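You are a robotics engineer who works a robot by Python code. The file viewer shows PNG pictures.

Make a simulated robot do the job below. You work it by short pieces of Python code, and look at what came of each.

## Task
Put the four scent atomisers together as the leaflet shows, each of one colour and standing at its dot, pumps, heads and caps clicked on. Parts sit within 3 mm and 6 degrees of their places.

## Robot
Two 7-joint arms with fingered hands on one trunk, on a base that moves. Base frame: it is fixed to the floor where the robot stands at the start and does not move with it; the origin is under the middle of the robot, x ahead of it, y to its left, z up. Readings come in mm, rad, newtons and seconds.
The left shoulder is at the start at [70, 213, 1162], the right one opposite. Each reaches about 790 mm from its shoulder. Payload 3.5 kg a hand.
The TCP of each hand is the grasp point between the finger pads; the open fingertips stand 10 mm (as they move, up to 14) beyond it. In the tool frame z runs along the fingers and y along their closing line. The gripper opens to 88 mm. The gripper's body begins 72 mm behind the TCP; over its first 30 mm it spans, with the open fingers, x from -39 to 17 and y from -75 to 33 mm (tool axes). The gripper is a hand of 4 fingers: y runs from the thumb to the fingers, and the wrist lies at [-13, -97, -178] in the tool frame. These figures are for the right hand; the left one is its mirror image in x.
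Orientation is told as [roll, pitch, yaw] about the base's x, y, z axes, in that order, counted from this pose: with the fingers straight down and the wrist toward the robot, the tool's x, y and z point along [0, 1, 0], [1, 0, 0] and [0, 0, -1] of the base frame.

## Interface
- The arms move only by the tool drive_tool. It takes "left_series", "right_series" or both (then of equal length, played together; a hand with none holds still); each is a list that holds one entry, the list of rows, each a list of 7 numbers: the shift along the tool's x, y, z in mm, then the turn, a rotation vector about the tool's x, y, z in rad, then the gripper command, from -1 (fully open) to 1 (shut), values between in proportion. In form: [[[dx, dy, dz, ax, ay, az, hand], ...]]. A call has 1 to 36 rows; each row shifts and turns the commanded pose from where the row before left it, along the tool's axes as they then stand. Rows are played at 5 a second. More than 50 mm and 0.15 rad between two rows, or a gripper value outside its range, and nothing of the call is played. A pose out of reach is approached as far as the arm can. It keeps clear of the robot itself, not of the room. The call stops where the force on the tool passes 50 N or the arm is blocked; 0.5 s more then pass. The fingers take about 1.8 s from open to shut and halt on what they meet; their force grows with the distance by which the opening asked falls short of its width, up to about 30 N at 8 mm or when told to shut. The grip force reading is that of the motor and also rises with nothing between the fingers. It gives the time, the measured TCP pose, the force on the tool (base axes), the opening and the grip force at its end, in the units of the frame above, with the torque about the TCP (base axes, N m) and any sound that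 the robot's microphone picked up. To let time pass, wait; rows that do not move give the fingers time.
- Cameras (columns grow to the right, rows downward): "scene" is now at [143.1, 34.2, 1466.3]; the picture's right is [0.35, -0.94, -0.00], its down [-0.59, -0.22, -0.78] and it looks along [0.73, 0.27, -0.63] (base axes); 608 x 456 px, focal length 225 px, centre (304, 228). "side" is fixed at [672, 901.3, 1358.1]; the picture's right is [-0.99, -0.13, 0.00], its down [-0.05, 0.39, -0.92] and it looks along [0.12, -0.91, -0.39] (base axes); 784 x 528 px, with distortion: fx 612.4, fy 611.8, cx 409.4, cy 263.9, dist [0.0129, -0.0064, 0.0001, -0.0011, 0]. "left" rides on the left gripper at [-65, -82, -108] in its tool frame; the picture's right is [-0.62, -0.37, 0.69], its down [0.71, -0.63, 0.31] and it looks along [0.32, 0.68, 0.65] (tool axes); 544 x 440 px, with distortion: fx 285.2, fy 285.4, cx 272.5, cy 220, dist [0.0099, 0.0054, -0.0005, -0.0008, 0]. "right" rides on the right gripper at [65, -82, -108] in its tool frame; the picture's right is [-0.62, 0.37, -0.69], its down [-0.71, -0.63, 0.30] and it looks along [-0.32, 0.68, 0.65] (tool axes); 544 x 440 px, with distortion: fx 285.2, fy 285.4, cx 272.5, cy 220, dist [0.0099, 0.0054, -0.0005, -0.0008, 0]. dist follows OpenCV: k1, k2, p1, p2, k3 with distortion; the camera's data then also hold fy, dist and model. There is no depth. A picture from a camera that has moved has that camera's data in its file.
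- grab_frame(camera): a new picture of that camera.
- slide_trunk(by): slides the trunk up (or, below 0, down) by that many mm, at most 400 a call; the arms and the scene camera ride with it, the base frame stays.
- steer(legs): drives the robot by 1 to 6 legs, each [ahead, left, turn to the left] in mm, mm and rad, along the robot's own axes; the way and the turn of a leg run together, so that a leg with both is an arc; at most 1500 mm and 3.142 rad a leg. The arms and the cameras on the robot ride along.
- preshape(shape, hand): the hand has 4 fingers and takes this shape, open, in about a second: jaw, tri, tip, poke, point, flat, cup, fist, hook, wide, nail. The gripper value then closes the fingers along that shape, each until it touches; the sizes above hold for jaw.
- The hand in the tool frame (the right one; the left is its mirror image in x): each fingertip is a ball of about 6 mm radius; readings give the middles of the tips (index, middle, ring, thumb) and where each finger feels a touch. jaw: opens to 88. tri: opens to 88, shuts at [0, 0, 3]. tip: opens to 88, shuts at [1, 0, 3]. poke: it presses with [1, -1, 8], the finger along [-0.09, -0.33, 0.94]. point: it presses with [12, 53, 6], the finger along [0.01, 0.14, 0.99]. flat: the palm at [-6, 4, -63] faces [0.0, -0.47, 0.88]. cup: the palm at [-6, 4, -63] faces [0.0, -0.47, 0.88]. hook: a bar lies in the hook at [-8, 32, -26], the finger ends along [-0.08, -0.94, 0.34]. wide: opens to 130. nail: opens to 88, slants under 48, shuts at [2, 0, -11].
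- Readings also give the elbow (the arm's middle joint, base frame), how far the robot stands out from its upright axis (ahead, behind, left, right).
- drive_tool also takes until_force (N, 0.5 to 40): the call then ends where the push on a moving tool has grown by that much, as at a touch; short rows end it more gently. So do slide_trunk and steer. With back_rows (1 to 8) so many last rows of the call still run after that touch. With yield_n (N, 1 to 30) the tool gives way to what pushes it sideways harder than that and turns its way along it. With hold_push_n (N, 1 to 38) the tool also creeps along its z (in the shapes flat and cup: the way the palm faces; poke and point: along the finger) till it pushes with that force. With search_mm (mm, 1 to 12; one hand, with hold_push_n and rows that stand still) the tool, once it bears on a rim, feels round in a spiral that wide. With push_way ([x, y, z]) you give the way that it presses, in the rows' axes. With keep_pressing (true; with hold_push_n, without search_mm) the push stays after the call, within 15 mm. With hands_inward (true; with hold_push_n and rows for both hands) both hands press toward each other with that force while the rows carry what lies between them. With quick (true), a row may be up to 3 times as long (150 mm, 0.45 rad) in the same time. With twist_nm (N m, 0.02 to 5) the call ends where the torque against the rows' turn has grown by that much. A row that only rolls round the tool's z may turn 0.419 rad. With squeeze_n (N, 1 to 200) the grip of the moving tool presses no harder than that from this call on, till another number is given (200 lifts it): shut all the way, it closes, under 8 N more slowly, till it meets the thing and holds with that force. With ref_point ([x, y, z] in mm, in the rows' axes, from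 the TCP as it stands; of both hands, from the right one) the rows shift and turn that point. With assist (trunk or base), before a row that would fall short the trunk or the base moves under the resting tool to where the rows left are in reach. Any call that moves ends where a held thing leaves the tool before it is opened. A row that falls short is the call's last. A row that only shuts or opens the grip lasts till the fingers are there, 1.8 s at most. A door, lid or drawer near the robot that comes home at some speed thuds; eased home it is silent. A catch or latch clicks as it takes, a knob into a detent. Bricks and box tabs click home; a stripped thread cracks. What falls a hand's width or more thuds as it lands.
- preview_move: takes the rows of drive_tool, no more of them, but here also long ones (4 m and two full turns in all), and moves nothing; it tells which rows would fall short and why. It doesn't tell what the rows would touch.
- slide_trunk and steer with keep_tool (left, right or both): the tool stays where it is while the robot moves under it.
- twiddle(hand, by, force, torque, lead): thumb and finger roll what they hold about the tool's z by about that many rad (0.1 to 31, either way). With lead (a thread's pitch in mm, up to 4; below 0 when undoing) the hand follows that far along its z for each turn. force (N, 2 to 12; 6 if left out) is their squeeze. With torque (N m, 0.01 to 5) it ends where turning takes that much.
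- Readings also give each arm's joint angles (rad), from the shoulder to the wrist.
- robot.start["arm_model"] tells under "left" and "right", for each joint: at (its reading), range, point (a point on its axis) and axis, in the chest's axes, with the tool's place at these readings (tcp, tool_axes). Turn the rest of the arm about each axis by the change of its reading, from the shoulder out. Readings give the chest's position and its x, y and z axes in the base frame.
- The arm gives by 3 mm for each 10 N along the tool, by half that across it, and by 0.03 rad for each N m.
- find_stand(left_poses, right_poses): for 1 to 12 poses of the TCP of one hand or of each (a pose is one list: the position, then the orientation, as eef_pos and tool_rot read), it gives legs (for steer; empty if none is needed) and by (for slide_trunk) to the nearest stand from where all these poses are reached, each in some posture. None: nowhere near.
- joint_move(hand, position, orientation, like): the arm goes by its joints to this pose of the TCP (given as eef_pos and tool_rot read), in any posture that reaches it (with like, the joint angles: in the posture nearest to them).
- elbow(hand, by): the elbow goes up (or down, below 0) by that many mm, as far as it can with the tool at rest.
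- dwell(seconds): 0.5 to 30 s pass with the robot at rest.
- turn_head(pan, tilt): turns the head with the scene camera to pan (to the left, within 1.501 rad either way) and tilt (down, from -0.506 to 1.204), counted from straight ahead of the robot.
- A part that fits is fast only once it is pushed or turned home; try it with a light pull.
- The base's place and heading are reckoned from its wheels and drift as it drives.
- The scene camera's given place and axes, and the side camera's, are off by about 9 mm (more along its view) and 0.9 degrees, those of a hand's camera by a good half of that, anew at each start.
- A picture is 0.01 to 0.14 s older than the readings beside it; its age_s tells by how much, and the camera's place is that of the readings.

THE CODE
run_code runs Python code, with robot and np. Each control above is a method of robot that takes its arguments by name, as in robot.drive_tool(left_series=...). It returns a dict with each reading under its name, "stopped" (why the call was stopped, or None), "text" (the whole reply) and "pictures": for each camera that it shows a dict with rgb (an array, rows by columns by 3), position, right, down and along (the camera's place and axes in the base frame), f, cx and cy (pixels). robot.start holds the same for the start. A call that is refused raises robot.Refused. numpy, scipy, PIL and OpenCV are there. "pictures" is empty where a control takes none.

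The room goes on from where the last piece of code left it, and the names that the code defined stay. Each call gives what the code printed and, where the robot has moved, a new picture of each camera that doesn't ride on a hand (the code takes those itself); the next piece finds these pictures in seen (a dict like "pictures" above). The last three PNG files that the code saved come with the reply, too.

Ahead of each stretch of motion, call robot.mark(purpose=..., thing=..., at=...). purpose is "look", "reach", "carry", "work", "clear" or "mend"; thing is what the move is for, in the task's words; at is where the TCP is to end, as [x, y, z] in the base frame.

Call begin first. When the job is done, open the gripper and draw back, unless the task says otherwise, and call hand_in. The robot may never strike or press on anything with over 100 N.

Request:
begin()

```text
The code runs in /workdir/runs/start0.
time: 0.0
left_eef_pos: [463.7, 349.4, 1180.0]
left_tool_rot: [0.0, 0.002, -0.001]
left_ft_force: [-0.4, -0.3, -0.8]
left_moment: [-0.01, -0.03, -0.02]
left_opening: 87.6
left_grasp_force: 0.1
left_shape: jaw
left_fingertips: [[-5.2, 48.7, 1.8], [9.2, 49.4, 3.2], [23.6, 49.8, -0.5], [-0.7, -50.4, 0.9]]
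left_joint angles: [2.831, -0.192, -0.934, 1.871, -0.923, -0.436, -0.056]
left_elbow: [177.6, 179.1, 1434.8]
right_eef_pos: [510.5, -106.3, 1220.9]
right_tool_rot: [0.0, 0.001, 0.0]
right_ft_force: [-0.4, 0.0, 0.8]
right_moment: [0.0, 0.01, -0.03]
right_opening: 87.4
right_grasp_force: 0.0
right_shape: jaw
right_fingertips: [[5.4, 48.5, 2.1], [-8.3, 49.9, 2.8], [-22.9, 49.6, 0.4], [-0.2, -49.4, 1.5]]
right_joint angles: [2.885, 0.192, 0.682, 1.688, 0.773, -0.571, -0.14]
right_elbow: [165.2, -250.4, 1438.3]
trunk travel left (down, up): [-725.0, 115.0]
robot x, y, heading: [-0.3, 0.3, 0.002]
stands out: [573.0, 265.0, 400.0, 319.0]
chest position: [2.8, 1.9, 1162.0]
chest axes: [[1.0, 0.0, -0.0025], [0.0, 1.0, -0.0004], [0.0025, 0.0004, 1.0]]
head pan, tilt: [0.36, 0.681]
at 0 s; pictures: scene, side
```

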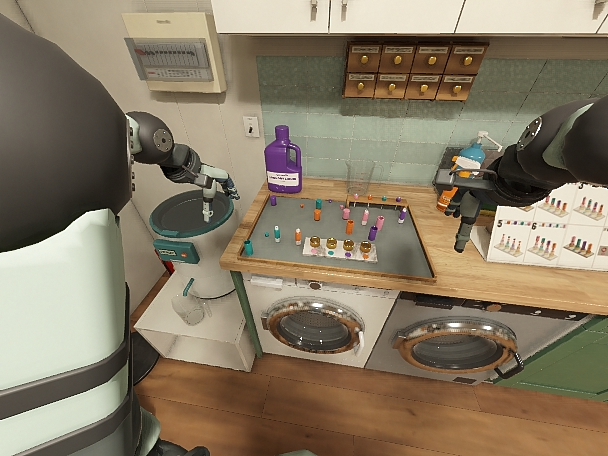

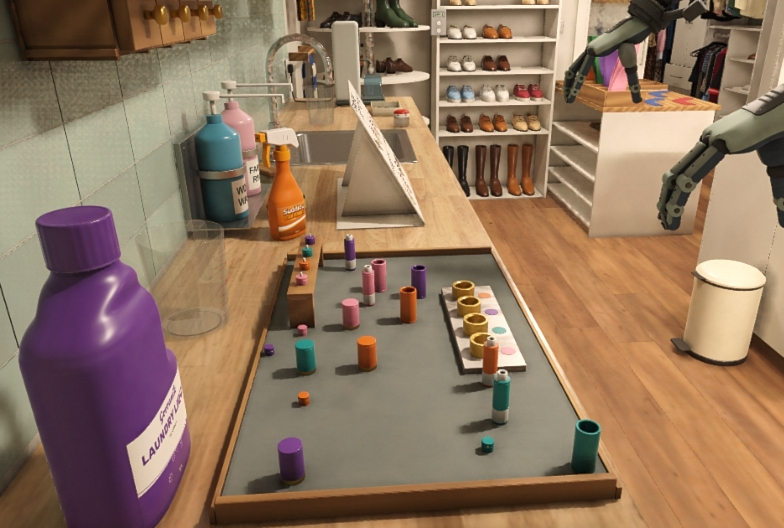

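```python
from PIL import Image
import cv2, json
print(robot.start.keys())
for k,v in robot.start.items():
    if k not in('pictures','text'): print(k, v if k!='arm_model' else json.dumps(v))
P={}
for c in ['scene','side','left','right']:
    r=robot.grab_frame(camera=c)
    print(r.keys())
    p=r['pictures'][c]; P[c]=p
    print(c,{k:v for k,v in p.items() if k!='rgb'})
def save(name,rgb,box=None,s=1):
    im=Image.fromarray(np.asarray(rgb).astype(np.uint8))
    if box: im=im.crop(box)
    if s!=1: im=im.resize((int(im.width*s),int(im.height*s)),Image.LANCZOS)
    im.save(name)
save('a.png',P['left']['rgb'],s=2)
save('b.png',P['right']['rgb'],s=2)
save('c.png',P['scene']['rgb'],(220,160,608,300),s=4)
```

```text
dict_keys(['stopped', 'text', 'time', 'left_eef_pos', 'left_tool_rot', 'left_ft_force', 'left_moment', 'left_opening', 'left_grasp_force', 'left_shape', 'left_fingertips', 'left_joint angles', 'left_elbow', 'right_eef_pos', 'right_tool_rot', 'right_ft_force', 'right_moment', 'right_opening', 'right_grasp_force', 'right_shape', 'right_fingertips', 'right_joint angles', 'right_elbow', 'trunk travel left (down, up)', 'robot x, y, heading', 'stands out', 'chest position', 'chest axes', 'head pan, tilt', 'pictures', 'arm_model'])
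stopped None
time 0.0
left_eef_pos [463.7, 349.4, 1180.0]
left_tool_rot [0.0, 0.002, -0.001]
left_ft_force [-0.4, -0.3, -0.8]
left_moment [-0.01, -0.03, -0.02]
left_opening 87.6
left_grasp_force 0.1
left_shape jaw
left_fingertips [[-5.2, 48.7, 1.8], [9.2, 49.4, 3.2], [23.6, 49.8, -0.5], [-0.7, -50.4, 0.9]]
left_joint angles [2.831, -0.192, -0.934, 1.871, -0.923, -0.436, -0.056]
left_elbow [177.6, 179.1, 1434.8]
right_eef_pos [510.5, -106.3, 1220.9]
right_tool_rot [0.0, 0.001, 0.0]
right_ft_force [-0.4, 0.0, 0.8]
right_moment [0.0, 0.01, -0.03]
right_opening 87.4
right_grasp_force 0.0
right_shape jaw
right_fingertips [[5.4, 48.5, 2.1], [-8.3, 49.9, 2.8], [-22.9, 49.6, 0.4], [-0.2, -49.4, 1.5]]
right_joint angles [2.885, 0.192, 0.682, 1.688, 0.773, -0.571, -0.14]
right_elbow [165.2, -250.4, 1438.3]
trunk travel left (down, up) [-725.0, 115.0]
robot x, y, heading [-0.3, 0.3, 0.002]
stands out [573.0, 265.0, 400.0, 319.0]
chest position [2.8, 1.9, 1162.0]
chest axes [[1.0, 0.0, -0.0025], [0.0, 1.0, -0.0004], [0.0025, 0.0004, 1.0]]
head pan, tilt [0.36, 0.681]
arm_model {"left": {"at": [2.83127, -0.19251, -0.9334, 1.87029, -0.92276, -0.43581, -0.05515], "range": [[-1.15192, 2.96706], [-0.40143, 2.56563], [-2.56563, 2.56563], [0.03491, 2.51327], [-1.46608, 1.46608], [-2.00713, 2.00713], [-3.00197, 3.00197]], "point": [[67.1, 144.9, 0.4], [67.1, 212.4, 0.4], [93.5, 195.4, 83.2], [172.7, 178.7, 275.4], [296.6, 359.6, 232.7], [360.5, 361.3, 199.0], [393.8, 361.4, 155.2]], "axis": [[0.0, -1.0, -0.0004], [-0.953, -0.0001, 0.3031], [-0.2975, 0.1917, -0.9353], [-0.7314, 0.584, 0.3523], [0.4653, 0.0497, 0.8837], [0.0439, -0.9985, 0.033], [-0.6049, -0.0003, 0.7963]], "slides": [false, false, false, false, false, false, false], "tcp": [458.1, 348.8, 21.5], "tool_axes": [[0.0, 1.0, 0.0004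], [1.0, 0.0, 0.0039], [0.0039, 0.0004, -1.0]]}, "right": {"at": [2.88416, 0.19181, 0.6826, 1.68738, 0.77266, -0.57072, -0.13998], "range": [[-1.15192, 2.96706], [-0.40143, 2.56563], [-2.56563, 2.56563], [0.03491, 2.51327], [-1.46608, 1.46608], [-2.00713, 2.00713], [-3.00197, 3.00197]], "point": [[67.1, -145.9, 0.3], [67.1, -213.4, 0.2], [89.0, -230.3, 84.3], [162.8, -251.9, 278.2], [338.1, -114.0, 263.4], [405.7, -119.5, 238.3], [438.9, -119.5, 194.5]], "axis": [[0.0, -1.0, -0.0004], [0.9677, 0.0001, -0.2522], [0.2475, -0.1911, 0.9498], [-0.5732, 0.7615, 0.3026], [-0.3368, 0.1177, -0.9342], [-0.1111, -0.9902, -0.0848], [0.6049, 0.0003, -0.7963]], "slides": [false, false, false, false, false, false, false], "tcp": [503.2, -106.8, 60.9], "tool_axes": [[0.0, 1.0, 0.0004], [1.0, 0.0, 0.0038], [0.0038, 0.0004, -1.0]]}}
dict_keys(['stopped', 'text', 'taken', 'pictures'])
scene {'position': array([ 143.1,   34.2, 1466.3]), 'right': array([ 3.52e-01, -9.36e-01, -5.00e-04]), 'down': array([-0.5916, -0.2221, -0.7751]), 'along': array([ 0.7253,  0.2731, -0.6319]), 'f': 225.0, 'cx': 304.0, 'cy': 228.0, 'age_s': 0.127}
dict_keys(['stopped', 'text', 'taken', 'pictures'])
side {'position': array([ 672. ,  901.3, 1358.1]), 'right': array([-0.991, -0.134,  0.   ]), 'down': array([-0.0529,  0.3908, -0.919 ]), 'along': array([ 0.1232, -0.9107, -0.3943]), 'f': 612.4, 'cx': 409.4, 'cy': 263.9, 'fy': 611.8, 'dist': array([ 0.0129, -0.0064,  0.0001, -0.0011,  0.    ]), 'model': 'radial', 'age_s': 0.113}
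dict_keys(['stopped', 'text', 'taken', 'pictures'])
left {'position': array([ 381.5,  284.8, 1288.3]), 'right': array([-0.3682, -0.6206, -0.6923]), 'down': array([-0.6308,  0.7137, -0.3043]), 'along': array([ 0.683 ,  0.3247, -0.6543]), 'f': 285.2, 'cx': 272.5, 'cy': 220.0, 'fy': 285.4, 'dist': array([ 0.0099,  0.0054, -0.0005, -0.0008,  0.    ]), 'model': 'radial', 'age_s': 0.125}
dict_keys(['stopped', 'text', 'taken', 'pictures'])
right {'position': array([ 428.1,  -41.8, 1327.7]), 'right': array([ 0.3688, -0.6197,  0.6928]), 'down': array([-0.6306, -0.7144, -0.3034]), 'along': array([ 0.6829, -0.3249, -0.6542]), 'f': 285.2, 'cx': 272.5, 'cy': 220.0, 'fy': 285.4, 'dist': array([ 0.0099,  0.0054, -0.0005, -0.0008,  0.    ]), 'model': 'radial', 'age_s': 0.122}
at 0 s; pictures: a.png, b.png, c.png
```

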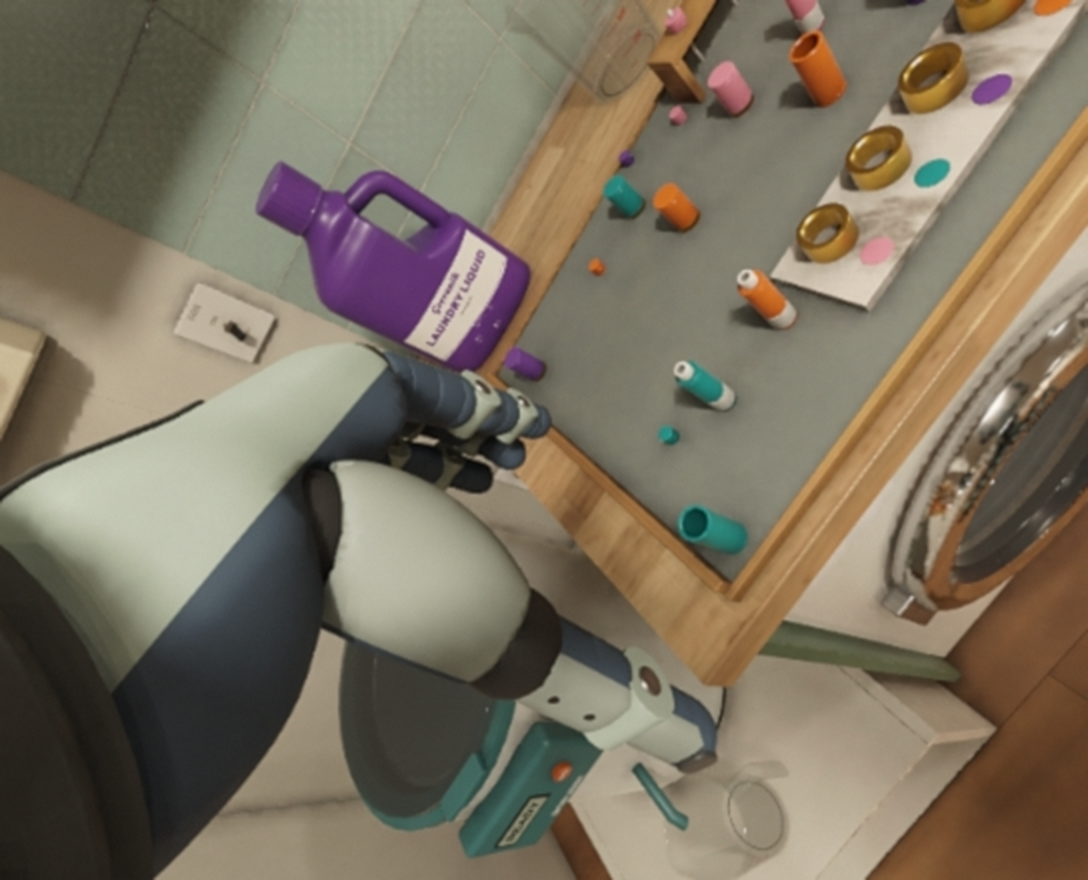

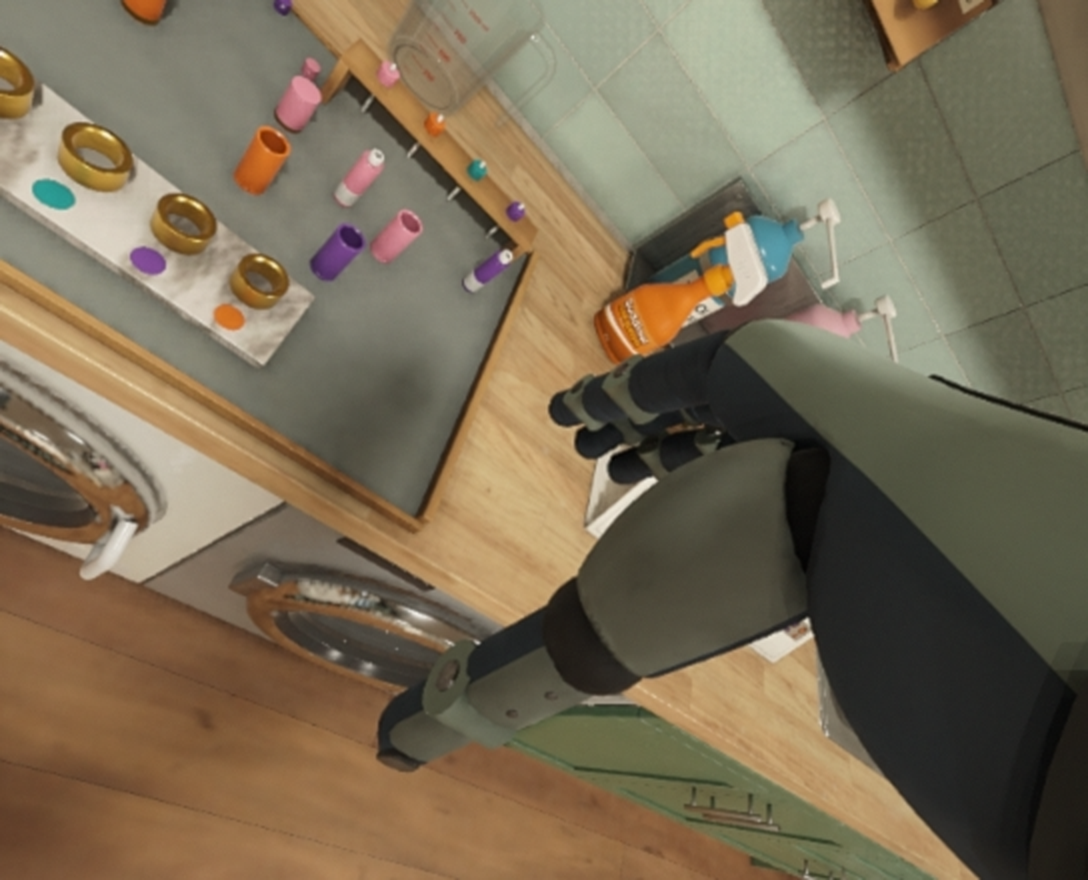

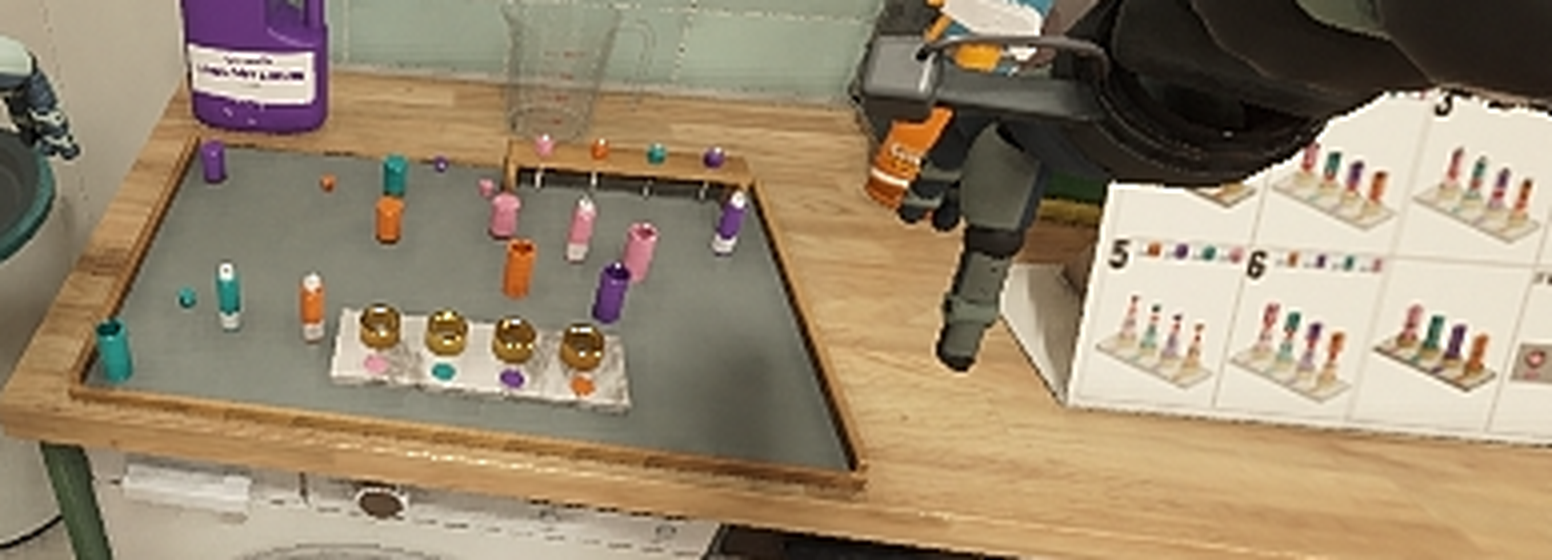

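```python
save('a.png',P['side']['rgb'],(240,215,540,385),s=5)
save('b.png',P['side']['rgb'],(240,320,630,510),s=4)
save('c.png',P['scene']['rgb'],(470,170,608,280),s=8)
def ray(p,u,v):
    K=np.array([[p['f'],0,p['cx']],[0,p.get('fy',p['f']),p['cy']],[0,0,1]])
    d=np.array(p.get('dist',np.zeros(5)),float)
    x,y=cv2.undistortPoints(np.array([[[u,v]]],float),K,d)[0,0]
    r=x*np.array(p['right'])+y*np.array(p['down'])+np.array(p['along'])
    return np.array(p['position'],float),r/np.linalg.norm(r)
def proj(p,X):
    X=np.atleast_2d(np.array(X,float))-np.array(p['position'])
    R=np.array([p['right'],p['down'],p['along']])
    c=X@R.T
    K=np.array([[p['f'],0,p['cx']],[0,p.get('fy',p['f']),p['cy']],[0,0,1]])
    d=np.array(p.get('dist',np.zeros(5)),float)
    uv=cv2.projectPoints(c,np.zeros(3),np.zeros(3),K,d)[0][:,0]
    return uv
def tri(obs):
    A=np.zeros((3,3));b=np.zeros(3);rs=[]
    for p,u,v in obs:
        o,r=ray(p,u,v);M=np.eye(3)-np.outer(r,r);A+=M;b+=M@o;rs.append((o,r))
    X=np.linalg.solve(A,b)
    return X,[round(float(np.linalg.norm(np.cross(X-o,r))),1) for o,r in rs]
def onz(p,u,v,z):
    o,r=ray(p,u,v);return o+r*(z-o[2])/r[2]
np.set_printoptions(precision=1,suppress=True,linewidth=160)
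print('teal dot',tri([(P['side'],498,331),(P['left'],932/2,172/2),(P['right'],53/2,194/2),(P['scene'],220+443/4,160+371/4)]))
print('purple dot',tri([(P['side'],491,312),(P['left'],992/2,89/2),(P['right'],147/2,260/2),(P['scene'],220+512/4,160+378/4)]))
print('teal head',tri([(P['side'],487,443),(P['left'],668/2,435/2),(P['scene'],220+186/4,160+298/4)]))
print('orange head',tri([(P['side'],303,398),(P['left'],597/2,267/2),(P['scene'],220+327/4,160+183/4)]))
print('purple pump',tri([(P['side'],310,240),(P['right'],516/2,211/2),(P['scene'],220+714/4,160+157/4)]))
```

```text
teal dot (array([651. , 134.3, 935.8]), [5.1, 6.9, 1.5, 8.2])
purple dot (array([661.8,  80.4, 936.8]), [4.9, 6.6, 1.5, 8.3])
teal head (array([661.3, 372.7, 931.4]), [3.4, 8.1, 9.5])
orange head (array([877.6, 319.9, 930.1]), [3.0, 9.9, 11.5])
purple pump (array([974.6, -45.7, 989.9]), [7.6, 0.9, 8.1])
at 0 s; pictures: a.png, b.png, c.png
```

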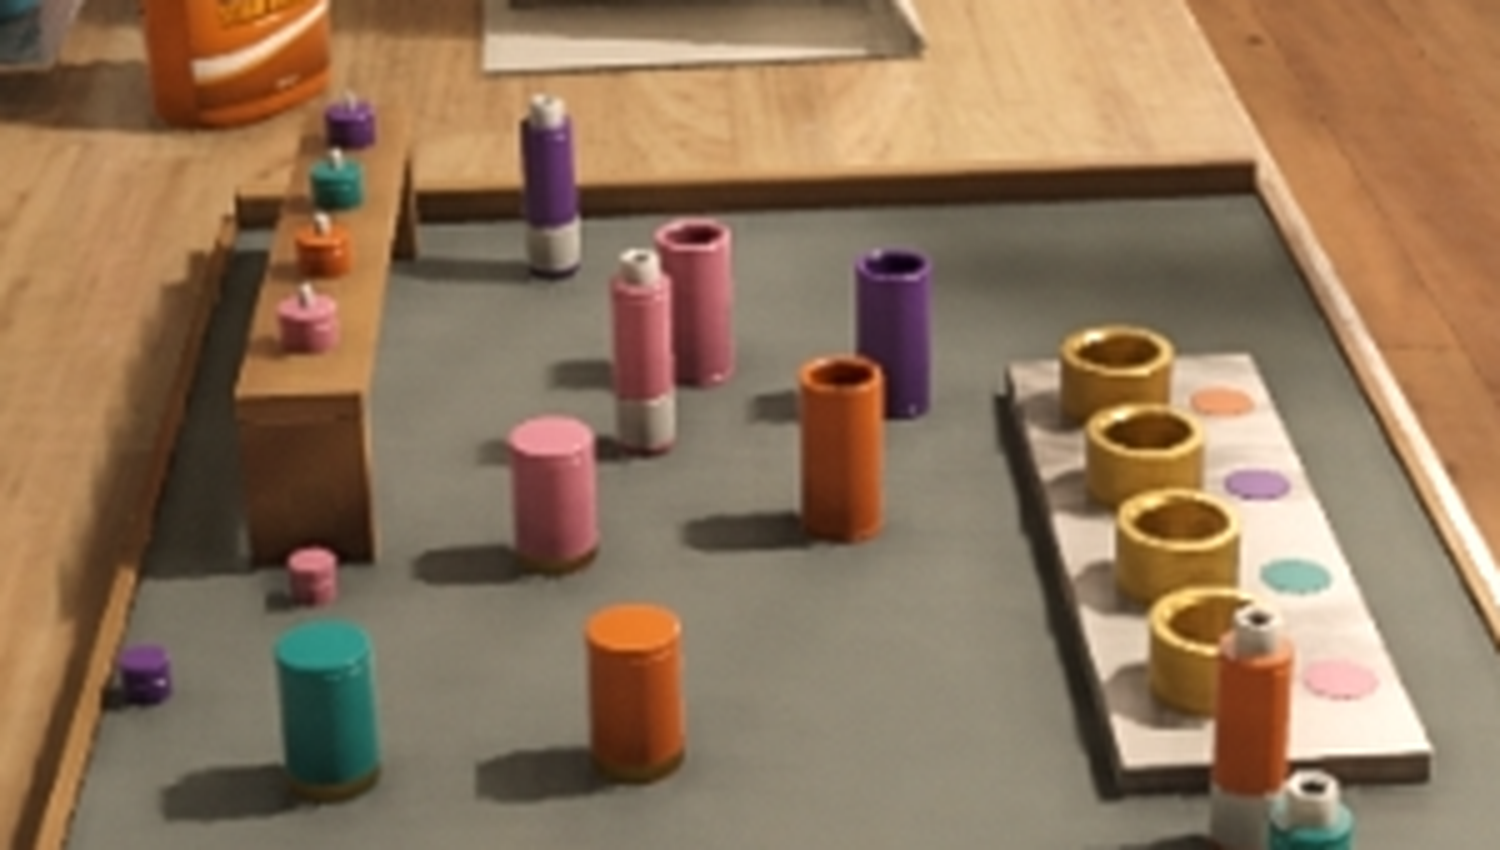

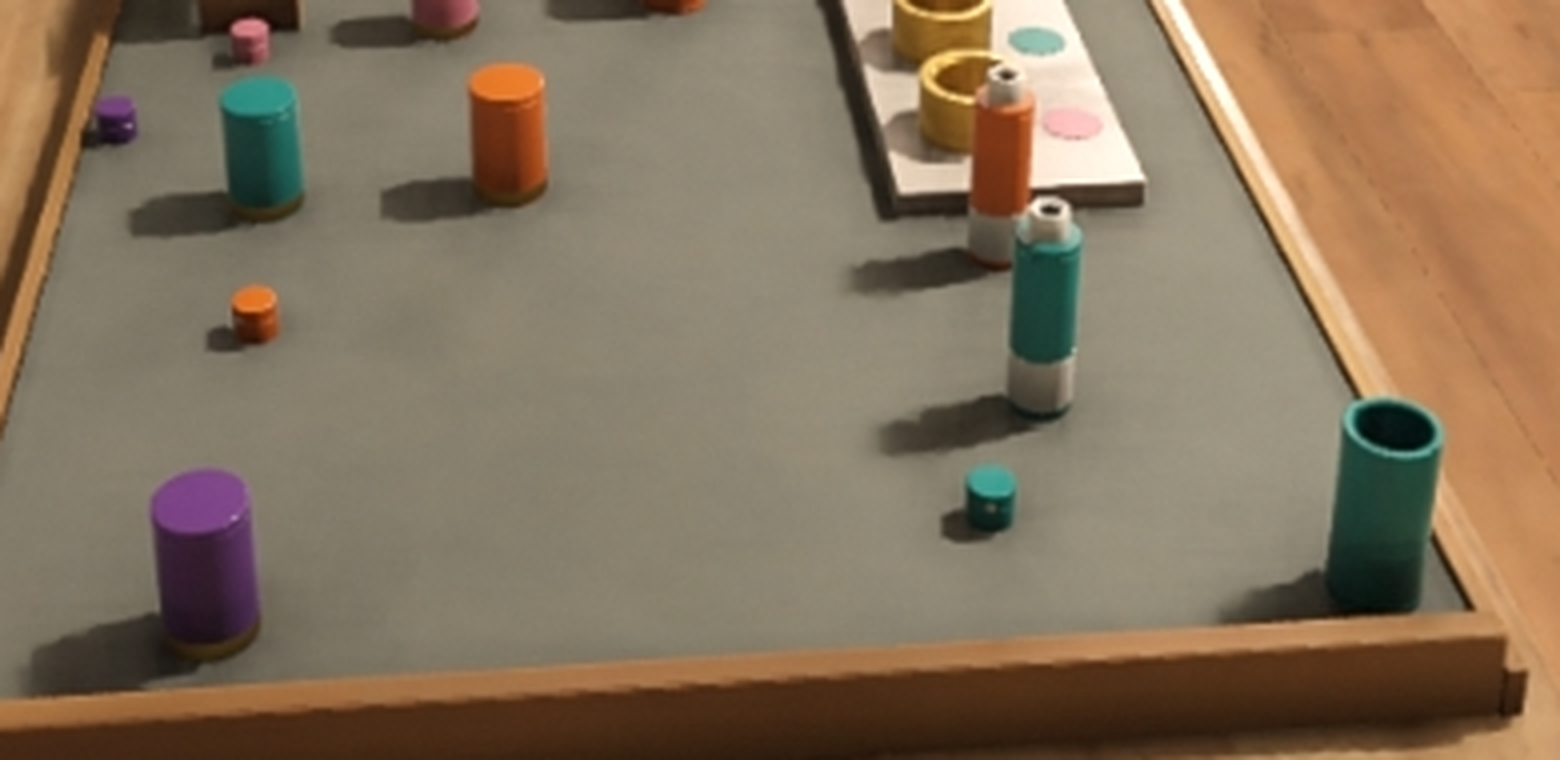

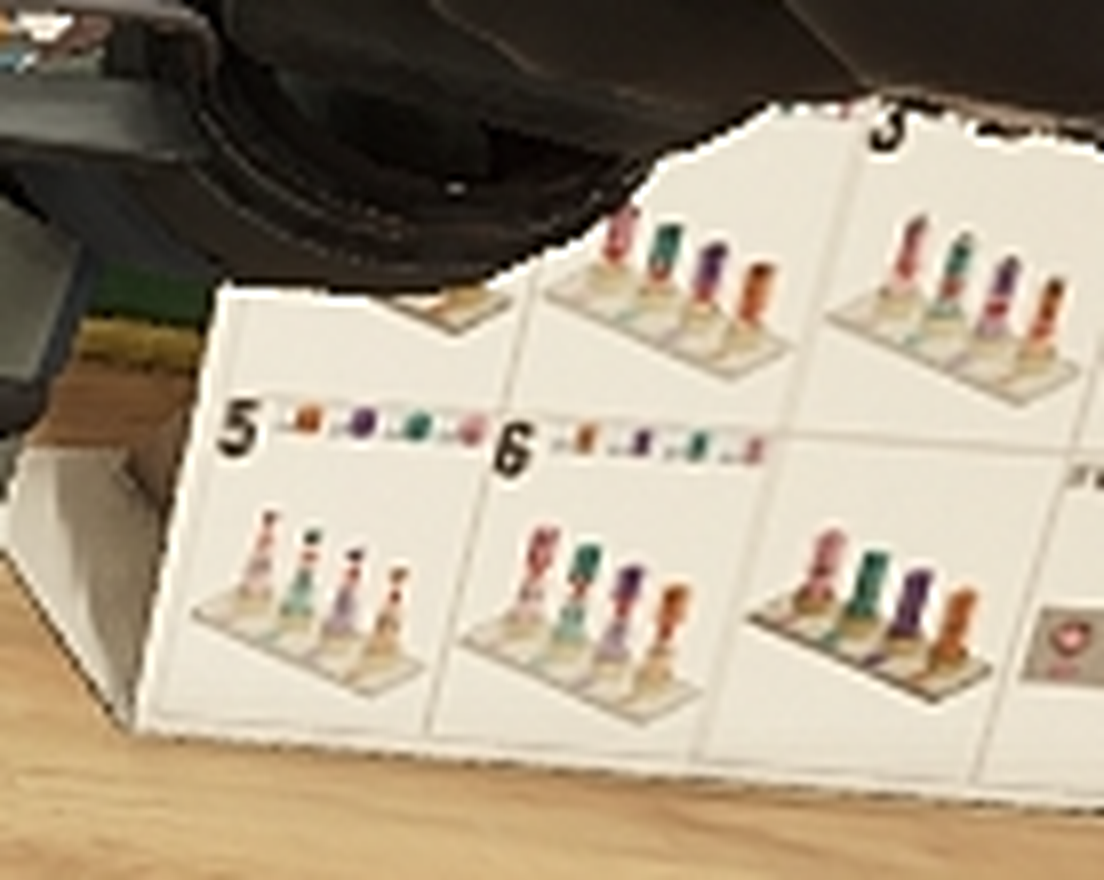

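```python
from scipy.spatial.transform import Rotation as Rot, Slerp
R0=np.array([[0,1,0],[1,0,0],[0,0,-1.]]).T
def Rof(rpy): return Rot.from_euler('xyz',rpy).as_matrix()@R0
def rpyof(R): return Rot.from_matrix(R@R0.T).as_euler('xyz')
S=dict(robot.start)
def pose(h,s=None):
    s=s or S
    return np.array(s[h+'_eef_pos'],float),Rof(s[h+'_tool_rot'])
for u,v in [(487,261),(523,264),(556,267),(591,270)]:
    print(onz(P['scene'],u,v,918))
print('side corner',onz(P['side'],425,225,918),onz(P['side'],336,229,918))
o,r=ray(P['side'],349,81); print('apex',[o+r*(y-o[1])/r[1] for y in(-230,-260)])
print('tray corners scene',[onz(P['scene'],220+u/4,160+v/4,935) for u,v in [(72,388),(862,470),(750,178),(197,140)]])
print('tray corners side',[onz(P['side'],u,v,935) for u,v in [(616,477),(491,248),(215,501)]])
print('counter edge',[onz(P['scene'],u,v,918) for u,v in [(221,262),(400,285),(600,308)]])
print('floor',[onz(P['scene'],u,v,0) for u,v in [(262,352),(365,368),(480,384)]])
for h in ['left','right']:
    p,R=pose(h); c=P[h]
    print(h,R.T@(c['position']-p)); 
    with np.printoptions(precision=4): print(np.array([c['right'],c['down'],c['along']])@R)
fs=robot.find_stand(right_poses=[[975,-45,995,0,0,0],[975,110,995,0,0,0],[680,30,980,0,0,0],[680,190,1040,0,0,0]],left_poses=[[880,410,960,0,0,0],[575,410,970,0,0,0],[680,30,1040,0,0,0],[930,230,935,0,0,0]])
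print(fs)
```

```text
[ 822.8 -348.6  918. ]
[ 848.6 -454.   918. ]
[ 870.3 -547.6  918. ]
[ 893.6 -644.6  918. ]
side corner [ 804.8 -329.1  918. ] [ 987.3 -279.   918. ]
apex [array([ 935.8, -230. , 1224.3]), array([ 942.8, -260. , 1220.8])]
tray corners scene [array([539.4, 411.1, 935. ]), array([ 673.2, -179.5,  935. ]), array([1057.9,  -95.2,  935. ]), array([920. , 495.9, 935. ])]
tray corners side [array([536.2, 415.2, 935. ]), array([ 663.4, -170.9,  935. ]), array([906.9, 496.1, 935. ])]
counter edge [array([513.6, 462.4, 918. ]), array([623.3, -86.6, 918. ]), array([ 733.6, -592. ,  918. ])]
floor [array([605. , 484.8,   0. ]), array([ 738.7, -122.2,    0. ]), array([ 883.3, -734.3,    0. ])]
left [ -64.7  -82.4 -108.1]
[[-0.621  -0.3662  0.693 ]
 [ 0.7131 -0.6309  0.3056]
 [ 0.3254  0.684   0.6529]]
right [  64.5  -82.5 -106.7]
[[-0.6197  0.3681 -0.6932]
 [-0.7144 -0.6303  0.304 ]
 [-0.3249  0.6836  0.6535]]
{'stopped': None, 'text': 'legs: [[300.0, 0.0, 0.0], [0.0, 0.0, 0.262]]\nby: -100.0', 'legs': [[300.0, 0.0, 0.0], [0.0, 0.0, 0.262]], 'by': -100.0, 'pictures': {}}
at 0 s; pictures: scene, side
```

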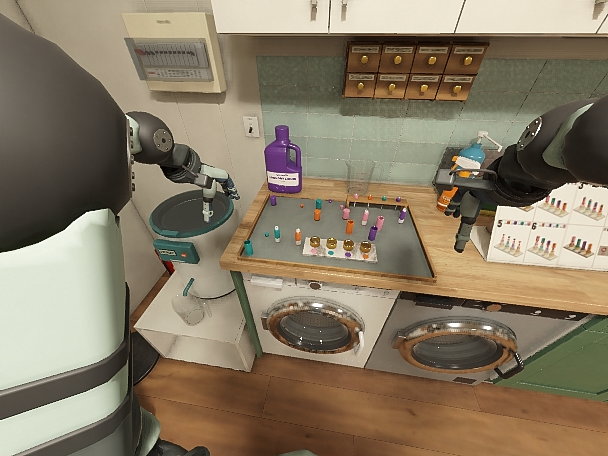

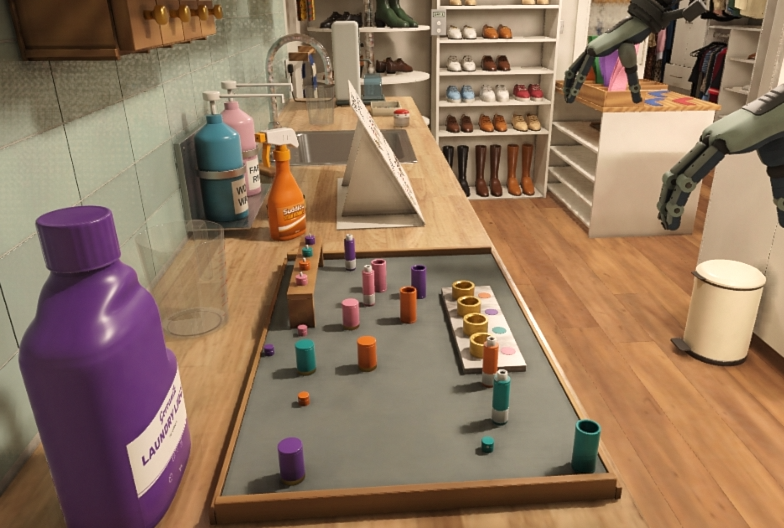

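```python
LOG=[]   # (tag, cam, picture, state)
def upd(r):
    global S
    for k,v in r.items():
        if k not in('pictures','text'): S[k]=v
    return r
def snap(tag,cams=('left','right','side','scene')):
    out={}
    for c in cams:
        p=robot.grab_frame(camera=c)['pictures'][c]; p=dict(p); p['cam']=c; p['tag']=tag; p['S']=dict(S)
        out[c]=p; LOG.append(p)
    return out
for c in P: P[c]=dict(P[c],cam=c,tag='start',S=dict(S)); LOG.append(P[c])
robot.mark(purpose='reach',thing='the tray with the atomiser parts',at=[830,57,1221])
r=upd(robot.steer(legs=[[315,18,0.215]]))
print(r['text'])
r=upd(robot.turn_head(pan=0.0,tilt=0.95))
print(r['text'])
Q=snap('stand')
save('a.png',Q['left']['rgb'],s=2);save('b.png',Q['right']['rgb'],s=2)
```

```text
time: 2.9
left_eef_pos: [678.8, 496.3, 1178.2]
left_tool_rot: [-0.002, 0.003, 0.224]
left_ft_force: [-0.2, 0.1, 0.5]
left_moment: [0.01, 0.01, 0.0]
left_opening: 87.6
left_grasp_force: 0.0
left_shape: jaw
left_fingertips: [[-5.2, 48.7, 1.8], [9.2, 49.4, 3.2], [23.6, 49.8, -0.5], [-0.7, -50.4, 0.9]]
left_joint angles: [2.829, -0.192, -0.932, 1.869, -0.923, -0.436, -0.054]
left_elbow: [432.0, 265.0, 1436.2]
right_eef_pos: [823.5, 60.8, 1219.1]
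right_tool_rot: [0.0, 0.004, 0.222]
right_ft_force: [0.4, 0.4, -0.4]
right_moment: [0.01, 0.0, 0.03]
right_opening: 87.4
right_grasp_force: 0.0
right_shape: jaw
right_fingertips: [[5.4, 48.5, 2.1], [-8.3, 49.9, 2.8], [-22.9, 49.6, 0.4], [-0.2, -49.4, 1.5]]
right_joint angles: [2.883, 0.19, 0.682, 1.686, 0.773, -0.572, -0.141]
right_elbow: [522.4, -156.3, 1437.7]
trunk travel left (down, up): [-725.0, 115.0]
robot x, y, heading: [301.0, 52.8, 0.222]
stands out: [575.0, 265.0, 401.0, 318.0]
chest position: [306.7, 51.9, 1160.3]
chest axes: [[0.9752, 0.2215, -0.0035], [-0.2215, 0.9752, -0.0006], [0.0033, 0.0014, 1.0]]
head pan, tilt: [0.36, 0.681]
time: 4.1
left_eef_pos: [676.6, 495.4, 1179.6]
left_tool_rot: [-0.002, 0.001, 0.224]
left_ft_force: [-0.2, 0.4, 0.6]
left_moment: [-0.02, -0.01, -0.03]
left_opening: 87.6
left_grasp_force: 0.1
left_shape: jaw
left_fingertips: [[-5.2, 48.7, 1.8], [9.2, 49.4, 3.2], [23.6, 49.8, -0.5], [-0.7, -50.4, 0.9]]
left_joint angles: [2.831, -0.192, -0.934, 1.869, -0.923, -0.436, -0.054]
left_elbow: [432.0, 265.0, 1436.2]
right_eef_pos: [824.0, 59.7, 1220.2]
right_tool_rot: [0.0, 0.002, 0.222]
right_ft_force: [-0.7, -0.5, -0.5]
right_moment: [0.0, -0.01, 0.01]
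right_opening: 87.4
right_grasp_force: 0.0
right_shape: jaw
right_fingertips: [[5.4, 48.5, 2.1], [-8.3, 49.9, 2.8], [-22.9, 49.6, 0.4], [-0.2, -49.4, 1.5]]
right_joint angles: [2.885, 0.192, 0.682, 1.686, 0.773, -0.572, -0.141]
right_elbow: [518.9, -157.6, 1439.4]
trunk travel left (down, up): [-725.0, 115.0]
robot x, y, heading: [301.0, 52.9, 0.222]
stands out: [573.0, 265.0, 400.0, 318.0]
chest position: [303.9, 53.0, 1161.6]
chest axes: [[0.9752, 0.2215, -0.0025], [-0.2215, 0.9752, -0.0004], [0.0024, 0.001, 1.0]]
head pan, tilt: [0.002, 0.949]
at 4 s; pictures: scene, side, a.png, b.png
```

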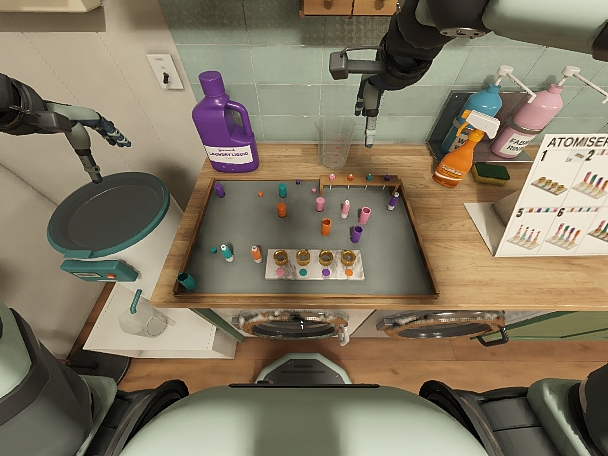

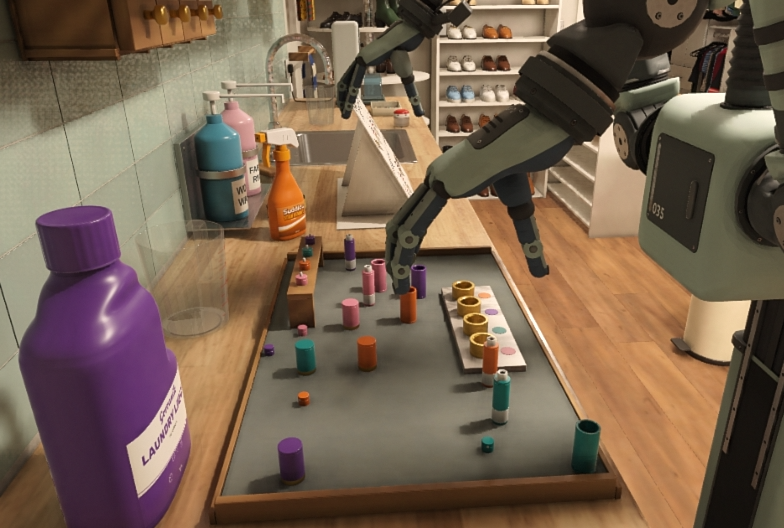

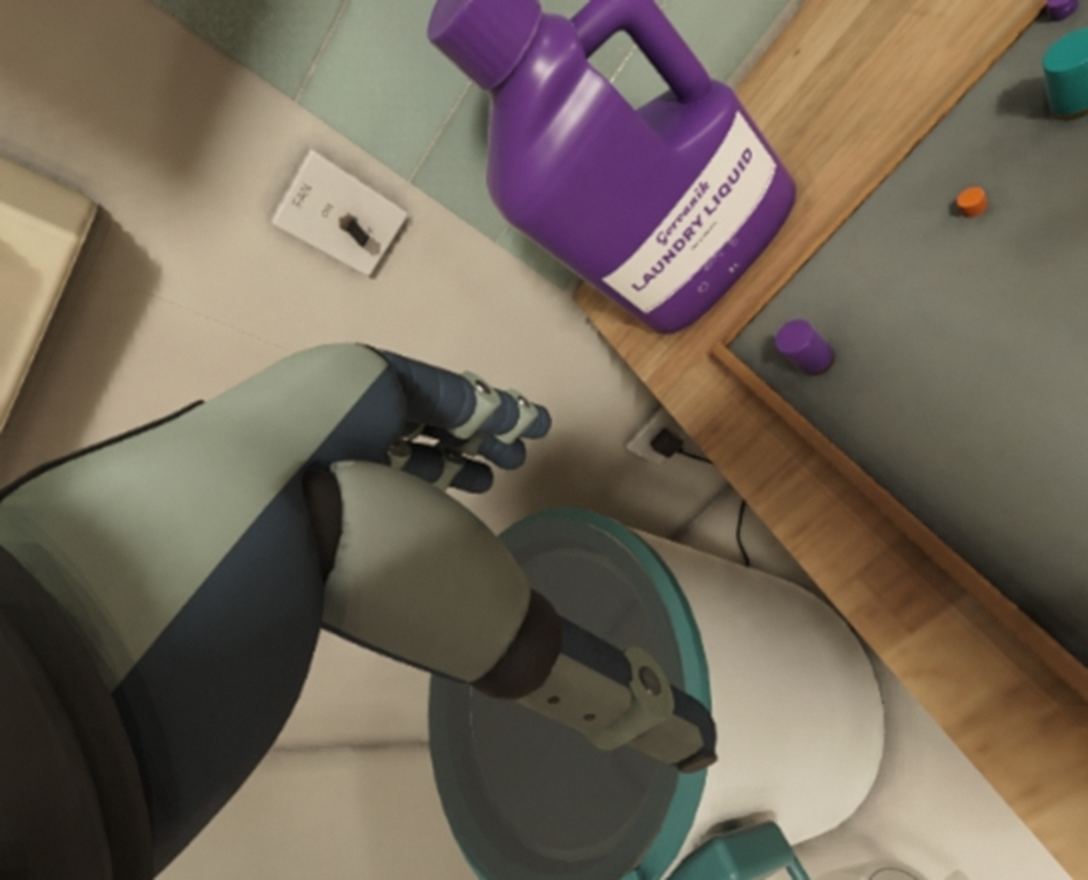

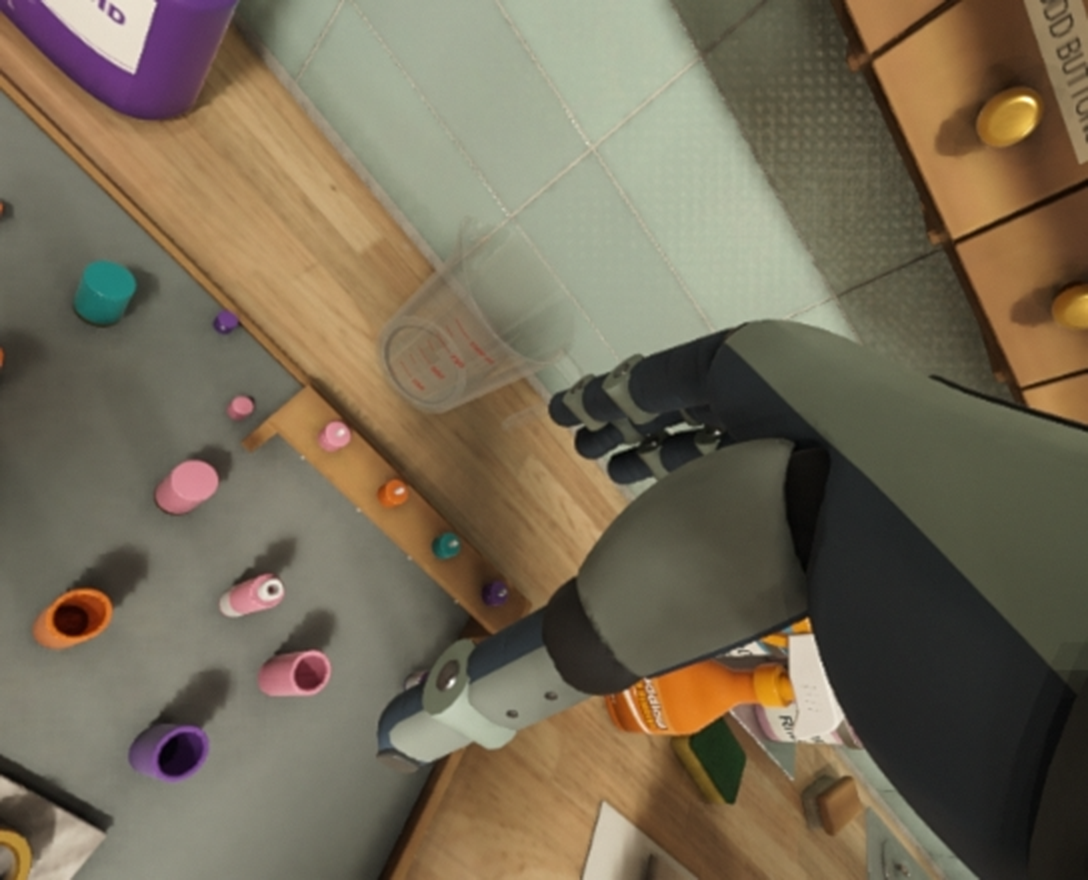

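```python
HD=0.222
Rw=Rot.from_euler('z',HD).as_matrix()
def W(u,v,z): return Rw@np.array([u,v,z],float)
def toW(X): return Rw.T@np.array(X,float)
def RW(yaw=0,pitch=0,roll=0): # degrees, relative to robot heading; pitch<0 fingers forward
    return Rot.from_euler('xyz',[np.radians(roll),np.radians(pitch),np.radians(yaw)+HD]).as_matrix()@R0
CAM={'left':(np.array([-65,-82,-108.]),np.array([[-0.621,-0.3662,0.693],[0.7131,-0.6309,0.3056],[0.3254,0.684,0.6529]])),
     'right':(np.array([65,-82,-108.]),np.array([[-0.6197,0.3681,-0.6932],[-0.7144,-0.6303,0.304],[-0.3249,0.6836,0.6535]]))}
def vcam(h,p,R):
    t,A=CAM[h]; B=A@R.T
    return dict(position=p+R@t,right=B[0],down=B[1],along=B[2],f=285.2,fy=285.4,cx=272.5,cy=220.,dist=P[h]['dist'])
print('bl',toW(onz(Q['scene'],494,255,918)),toW(onz(Q['scene'],605,256,918)),toW(onz(Q['side'],425,225,918)))
X,e=tri([(Q['scene'],545,134),(P['side'],349,81)]);print('top left',toW(X),e)
LF=np.array([W(724,-512,918),W(724,-932,918),W(862,-932,1218),W(862,-512,1218)])
hand=np.array([(275,200),(310,178),(360,165),(385,160),(470,188),(544,215),(544,440),(470,440),(405,305),(320,342),(250,372),(205,385),(188,365),(210,335),(272,305)],np.int32)
mask=np.ones((440,544),np.uint8);cv2.fillPoly(mask,[hand],0)
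g=np.array([LF[0]+(LF[1]-LF[0])*a+(LF[3]-LF[0])*b for a in np.linspace(0,1,9) for b in np.linspace(0,1,7)])
best=[]
for yaw in range(-90,-20,10):
  for pitch in range(-50,1,10):
    R=RW(yaw,pitch)
    for u in range(480,660,40):
      for v in range(-760,-420,40):
        for z in (1100,1150,1200):
            c=vcam('right',W(u,v,z),R); uv=proj(c,g)
            ok=(uv[:,0]>2)&(uv[:,0]<541)&(uv[:,1]>2)&(uv[:,1]<437)
            ok[ok]=mask[uv[ok,1].astype(int),uv[ok,0].astype(int)]>0
            if ok.mean()>0.96:
                q=proj(c,LF).astype(np.float32); best.append((cv2.contourArea(q),yaw,pitch,u,v,z,ok.mean()))
best.sort(reverse=True)
for b in best[:20]: print(b)
```

```text
bl [ 728.3 -516.9  918. ] [ 726.  -807.8  918. ] [ 712.6 -498.2  918. ]
top left [ 855.9 -491.  1203.4] [15.4, 15.4]
(56738.23503443873, -70, -20, 640, -480, 1200, np.float64(0.9682539682539683))
(53444.71993083006, -50, -40, 640, -480, 1200, np.float64(0.9682539682539683))
(53024.33646789119, -60, -20, 600, -480, 1200, np.float64(0.9682539682539683))
(51731.23934747816, -40, -30, 520, -520, 1200, np.float64(0.9682539682539683))
(51705.84421339896, -60, -50, 640, -480, 1100, np.float64(0.9682539682539683))
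(51041.26065881396, -60, -30, 640, -480, 1150, np.float64(0.9682539682539683))
(50780.88887798459, -50, -40, 600, -480, 1150, np.float64(0.9841269841269841))
(50299.14940629139, -50, -50, 600, -480, 1100, np.float64(0.9682539682539683))
(49483.21191806819, -50, -40, 640, -480, 1150, np.float64(0.9682539682539683))
(49208.36183845111, -40, -30, 480, -520, 1200, np.float64(0.9682539682539683))
(48946.08516396959, -50, -30, 560, -480, 1150, np.float64(0.9682539682539683))
(48376.615932499466, -40, -50, 520, -480, 1150, np.float64(0.9682539682539683))
(48327.63906421284, -50, -30, 520, -480, 1200, np.float64(0.9682539682539683))
(47978.56321747535, -50, -30, 560, -480, 1200, np.float64(0.9682539682539683))
(47820.32082328751, -60, -20, 640, -480, 1200, np.float64(0.9841269841269841))
(47585.399674851695, -50, -40, 600, -480, 1100, np.float64(0.9682539682539683))
(47268.19453245746, -50, -30, 600, -480, 1200, np.float64(0.9841269841269841))
(46265.834673566394, -50, -20, 560, -480, 1200, np.float64(0.9682539682539683))
(45284.65149259966, -30, -40, 480, -520, 1200, np.float64(0.9682539682539683))
(44900.44081148022, -60, -40, 560, -440, 1150, np.float64(0.9682539682539683))
at 4 s; pictures: none, as the robot has not moved
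```

```python
def gcmd(op): return float(np.clip(1-2*op/88.,-1,1))
GR={'left':-1.0,'right':-1.0}
def path(p0,Ra,wps,vmax=44,wmax=0.13,blend=25,ease=True,nmin=1,vend=None):
    """wps: list of (p,R or None). returns list of (p,R), rounded corners, eased"""
    ps=[np.array(p0,float)]+[np.array(w[0],float) for w in wps]
    Rs=[Ra]
    for w in wps: Rs.append(Rs[-1] if w[1] is None else w[1])
    L=[max(np.linalg.norm(ps[i+1]-ps[i]),Rot.from_matrix(Rs[i].T@Rs[i+1]).magnitude()*vmax/wmax,1e-3) for i in range(len(wps))]
    s=np.r_[0,np.cumsum(L)]; T=s[-1]; ps=np.array(ps)
    sl=Slerp(s,Rot.from_matrix(np.array(Rs)))
    lin=lambda x:np.array([np.interp(x,s,ps[:,k]) for k in range(3)])
    def at(x):
        for i in range(1,len(s)-1):
            b=min(blend,L[i-1]*0.5,L[i]*0.5)
            if abs(x-s[i])<b:
                t=(x-s[i]+b)/(2*b)
                return (1-t)**2*lin(s[i]-b)+2*t*(1-t)*ps[i]+t*t*lin(s[i]+b)
        return lin(x)
    n=max(nmin,1)
    while True:
        k=np.arange(n)
        w=np.minimum(1,np.minimum((k+1)/2.5,(n-k)/3.5)) if ease else np.ones(n)
        st=w/w.sum()*T
        if st.max()<=vmax: break
        n+=1
    xs=np.minimum(np.cumsum(st),T)
    return [(at(x),sl(x).as_matrix()) for x in xs]
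def torows(p,R,seq,g0,g1=None,gfrac=(0,1)):
    rows=[];n=len(seq)
    for i,(q,Rq) in enumerate(seq):
        f=np.clip(((i+1)/n-gfrac[0])/(gfrac[1]-gfrac[0]),0,1)
        g=g0 if g1 is None else g0+(g1-g0)*f
        rows.append([*map(float,R.T@(q-p)),*map(float,Rot.from_matrix(R.T@Rq).as_rotvec()),float(g)]);p,R=q,Rq
    return rows
def brief(r,hs):
    for h in hs:
        p,R=pose(h); e=np.degrees(rpyof(Rw.T@R))
        print(f"t={S['time']} {h} W={np.round(toW(p),2).tolist()} rpy={np.round(e,2).tolist()} F={S[h+'_ft_force']} M={S[h+'_moment']} open={S[h+'_opening']} gf={S[h+'_grasp_force']} stop={r['stopped']}")
    extra=[l for l in r['text'].split('\n') if not l.startswith(('time','left_','right_','trunk travel','robot x','stands out','chest ','head pan'))]
    if extra: print('   >>',' | '.join(extra))
    for k in r:
        if 'touch' in k: print('   ',k,r[k])
def plan(h,wps,op=None,gfrac=(0,1),**kw):
    p,R=pose(h)
    return torows(p,R,path(p,R,wps,**kw),GR[h],None if op is None else gcmd(op),gfrac)
def drive(rows,**kw):
    a={h+'_series':[rw] for h,rw in rows.items()}
    r=upd(robot.drive_tool(**a,**kw))
    for h,rw in rows.items(): GR[h]=rw[-1][6]
    brief(r,list(rows)); return r
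def prev(h,rows):
    r=robot.preview_move(**{h+'_series':[rows]}); print(len(rows),'rows:',r['text']); return r
def mark(purpose,thing,at): robot.mark(purpose=purpose,thing=thing,at=[round(float(x),1) for x in at])
tgt=W(620,-480,1195)
rows=plan('right',[(tgt,RW(-55,-25))])
prev('right',rows)
```

```text
12 rows: right hand would fall short: row 6, 7, 8, 9, 10, 11, 12 (row 6: joint 1, 5 at its end (1 is at the shoulder); short by 39.0 mm and 0.105 rad; the last pose is in reach with the trunk moved by -300.0 mm; with assist the robot looks for a place from which the rows are in reach)
right fingertips at the last pose, as now bent (base frame): [[746.0, -358.0, 1214.0], [737.0, -370.0, 1214.0], [727.0, -379.0, 1216.0], [675.0, -302.0, 1173.0]]
at 4 s; pictures: scene, side
```

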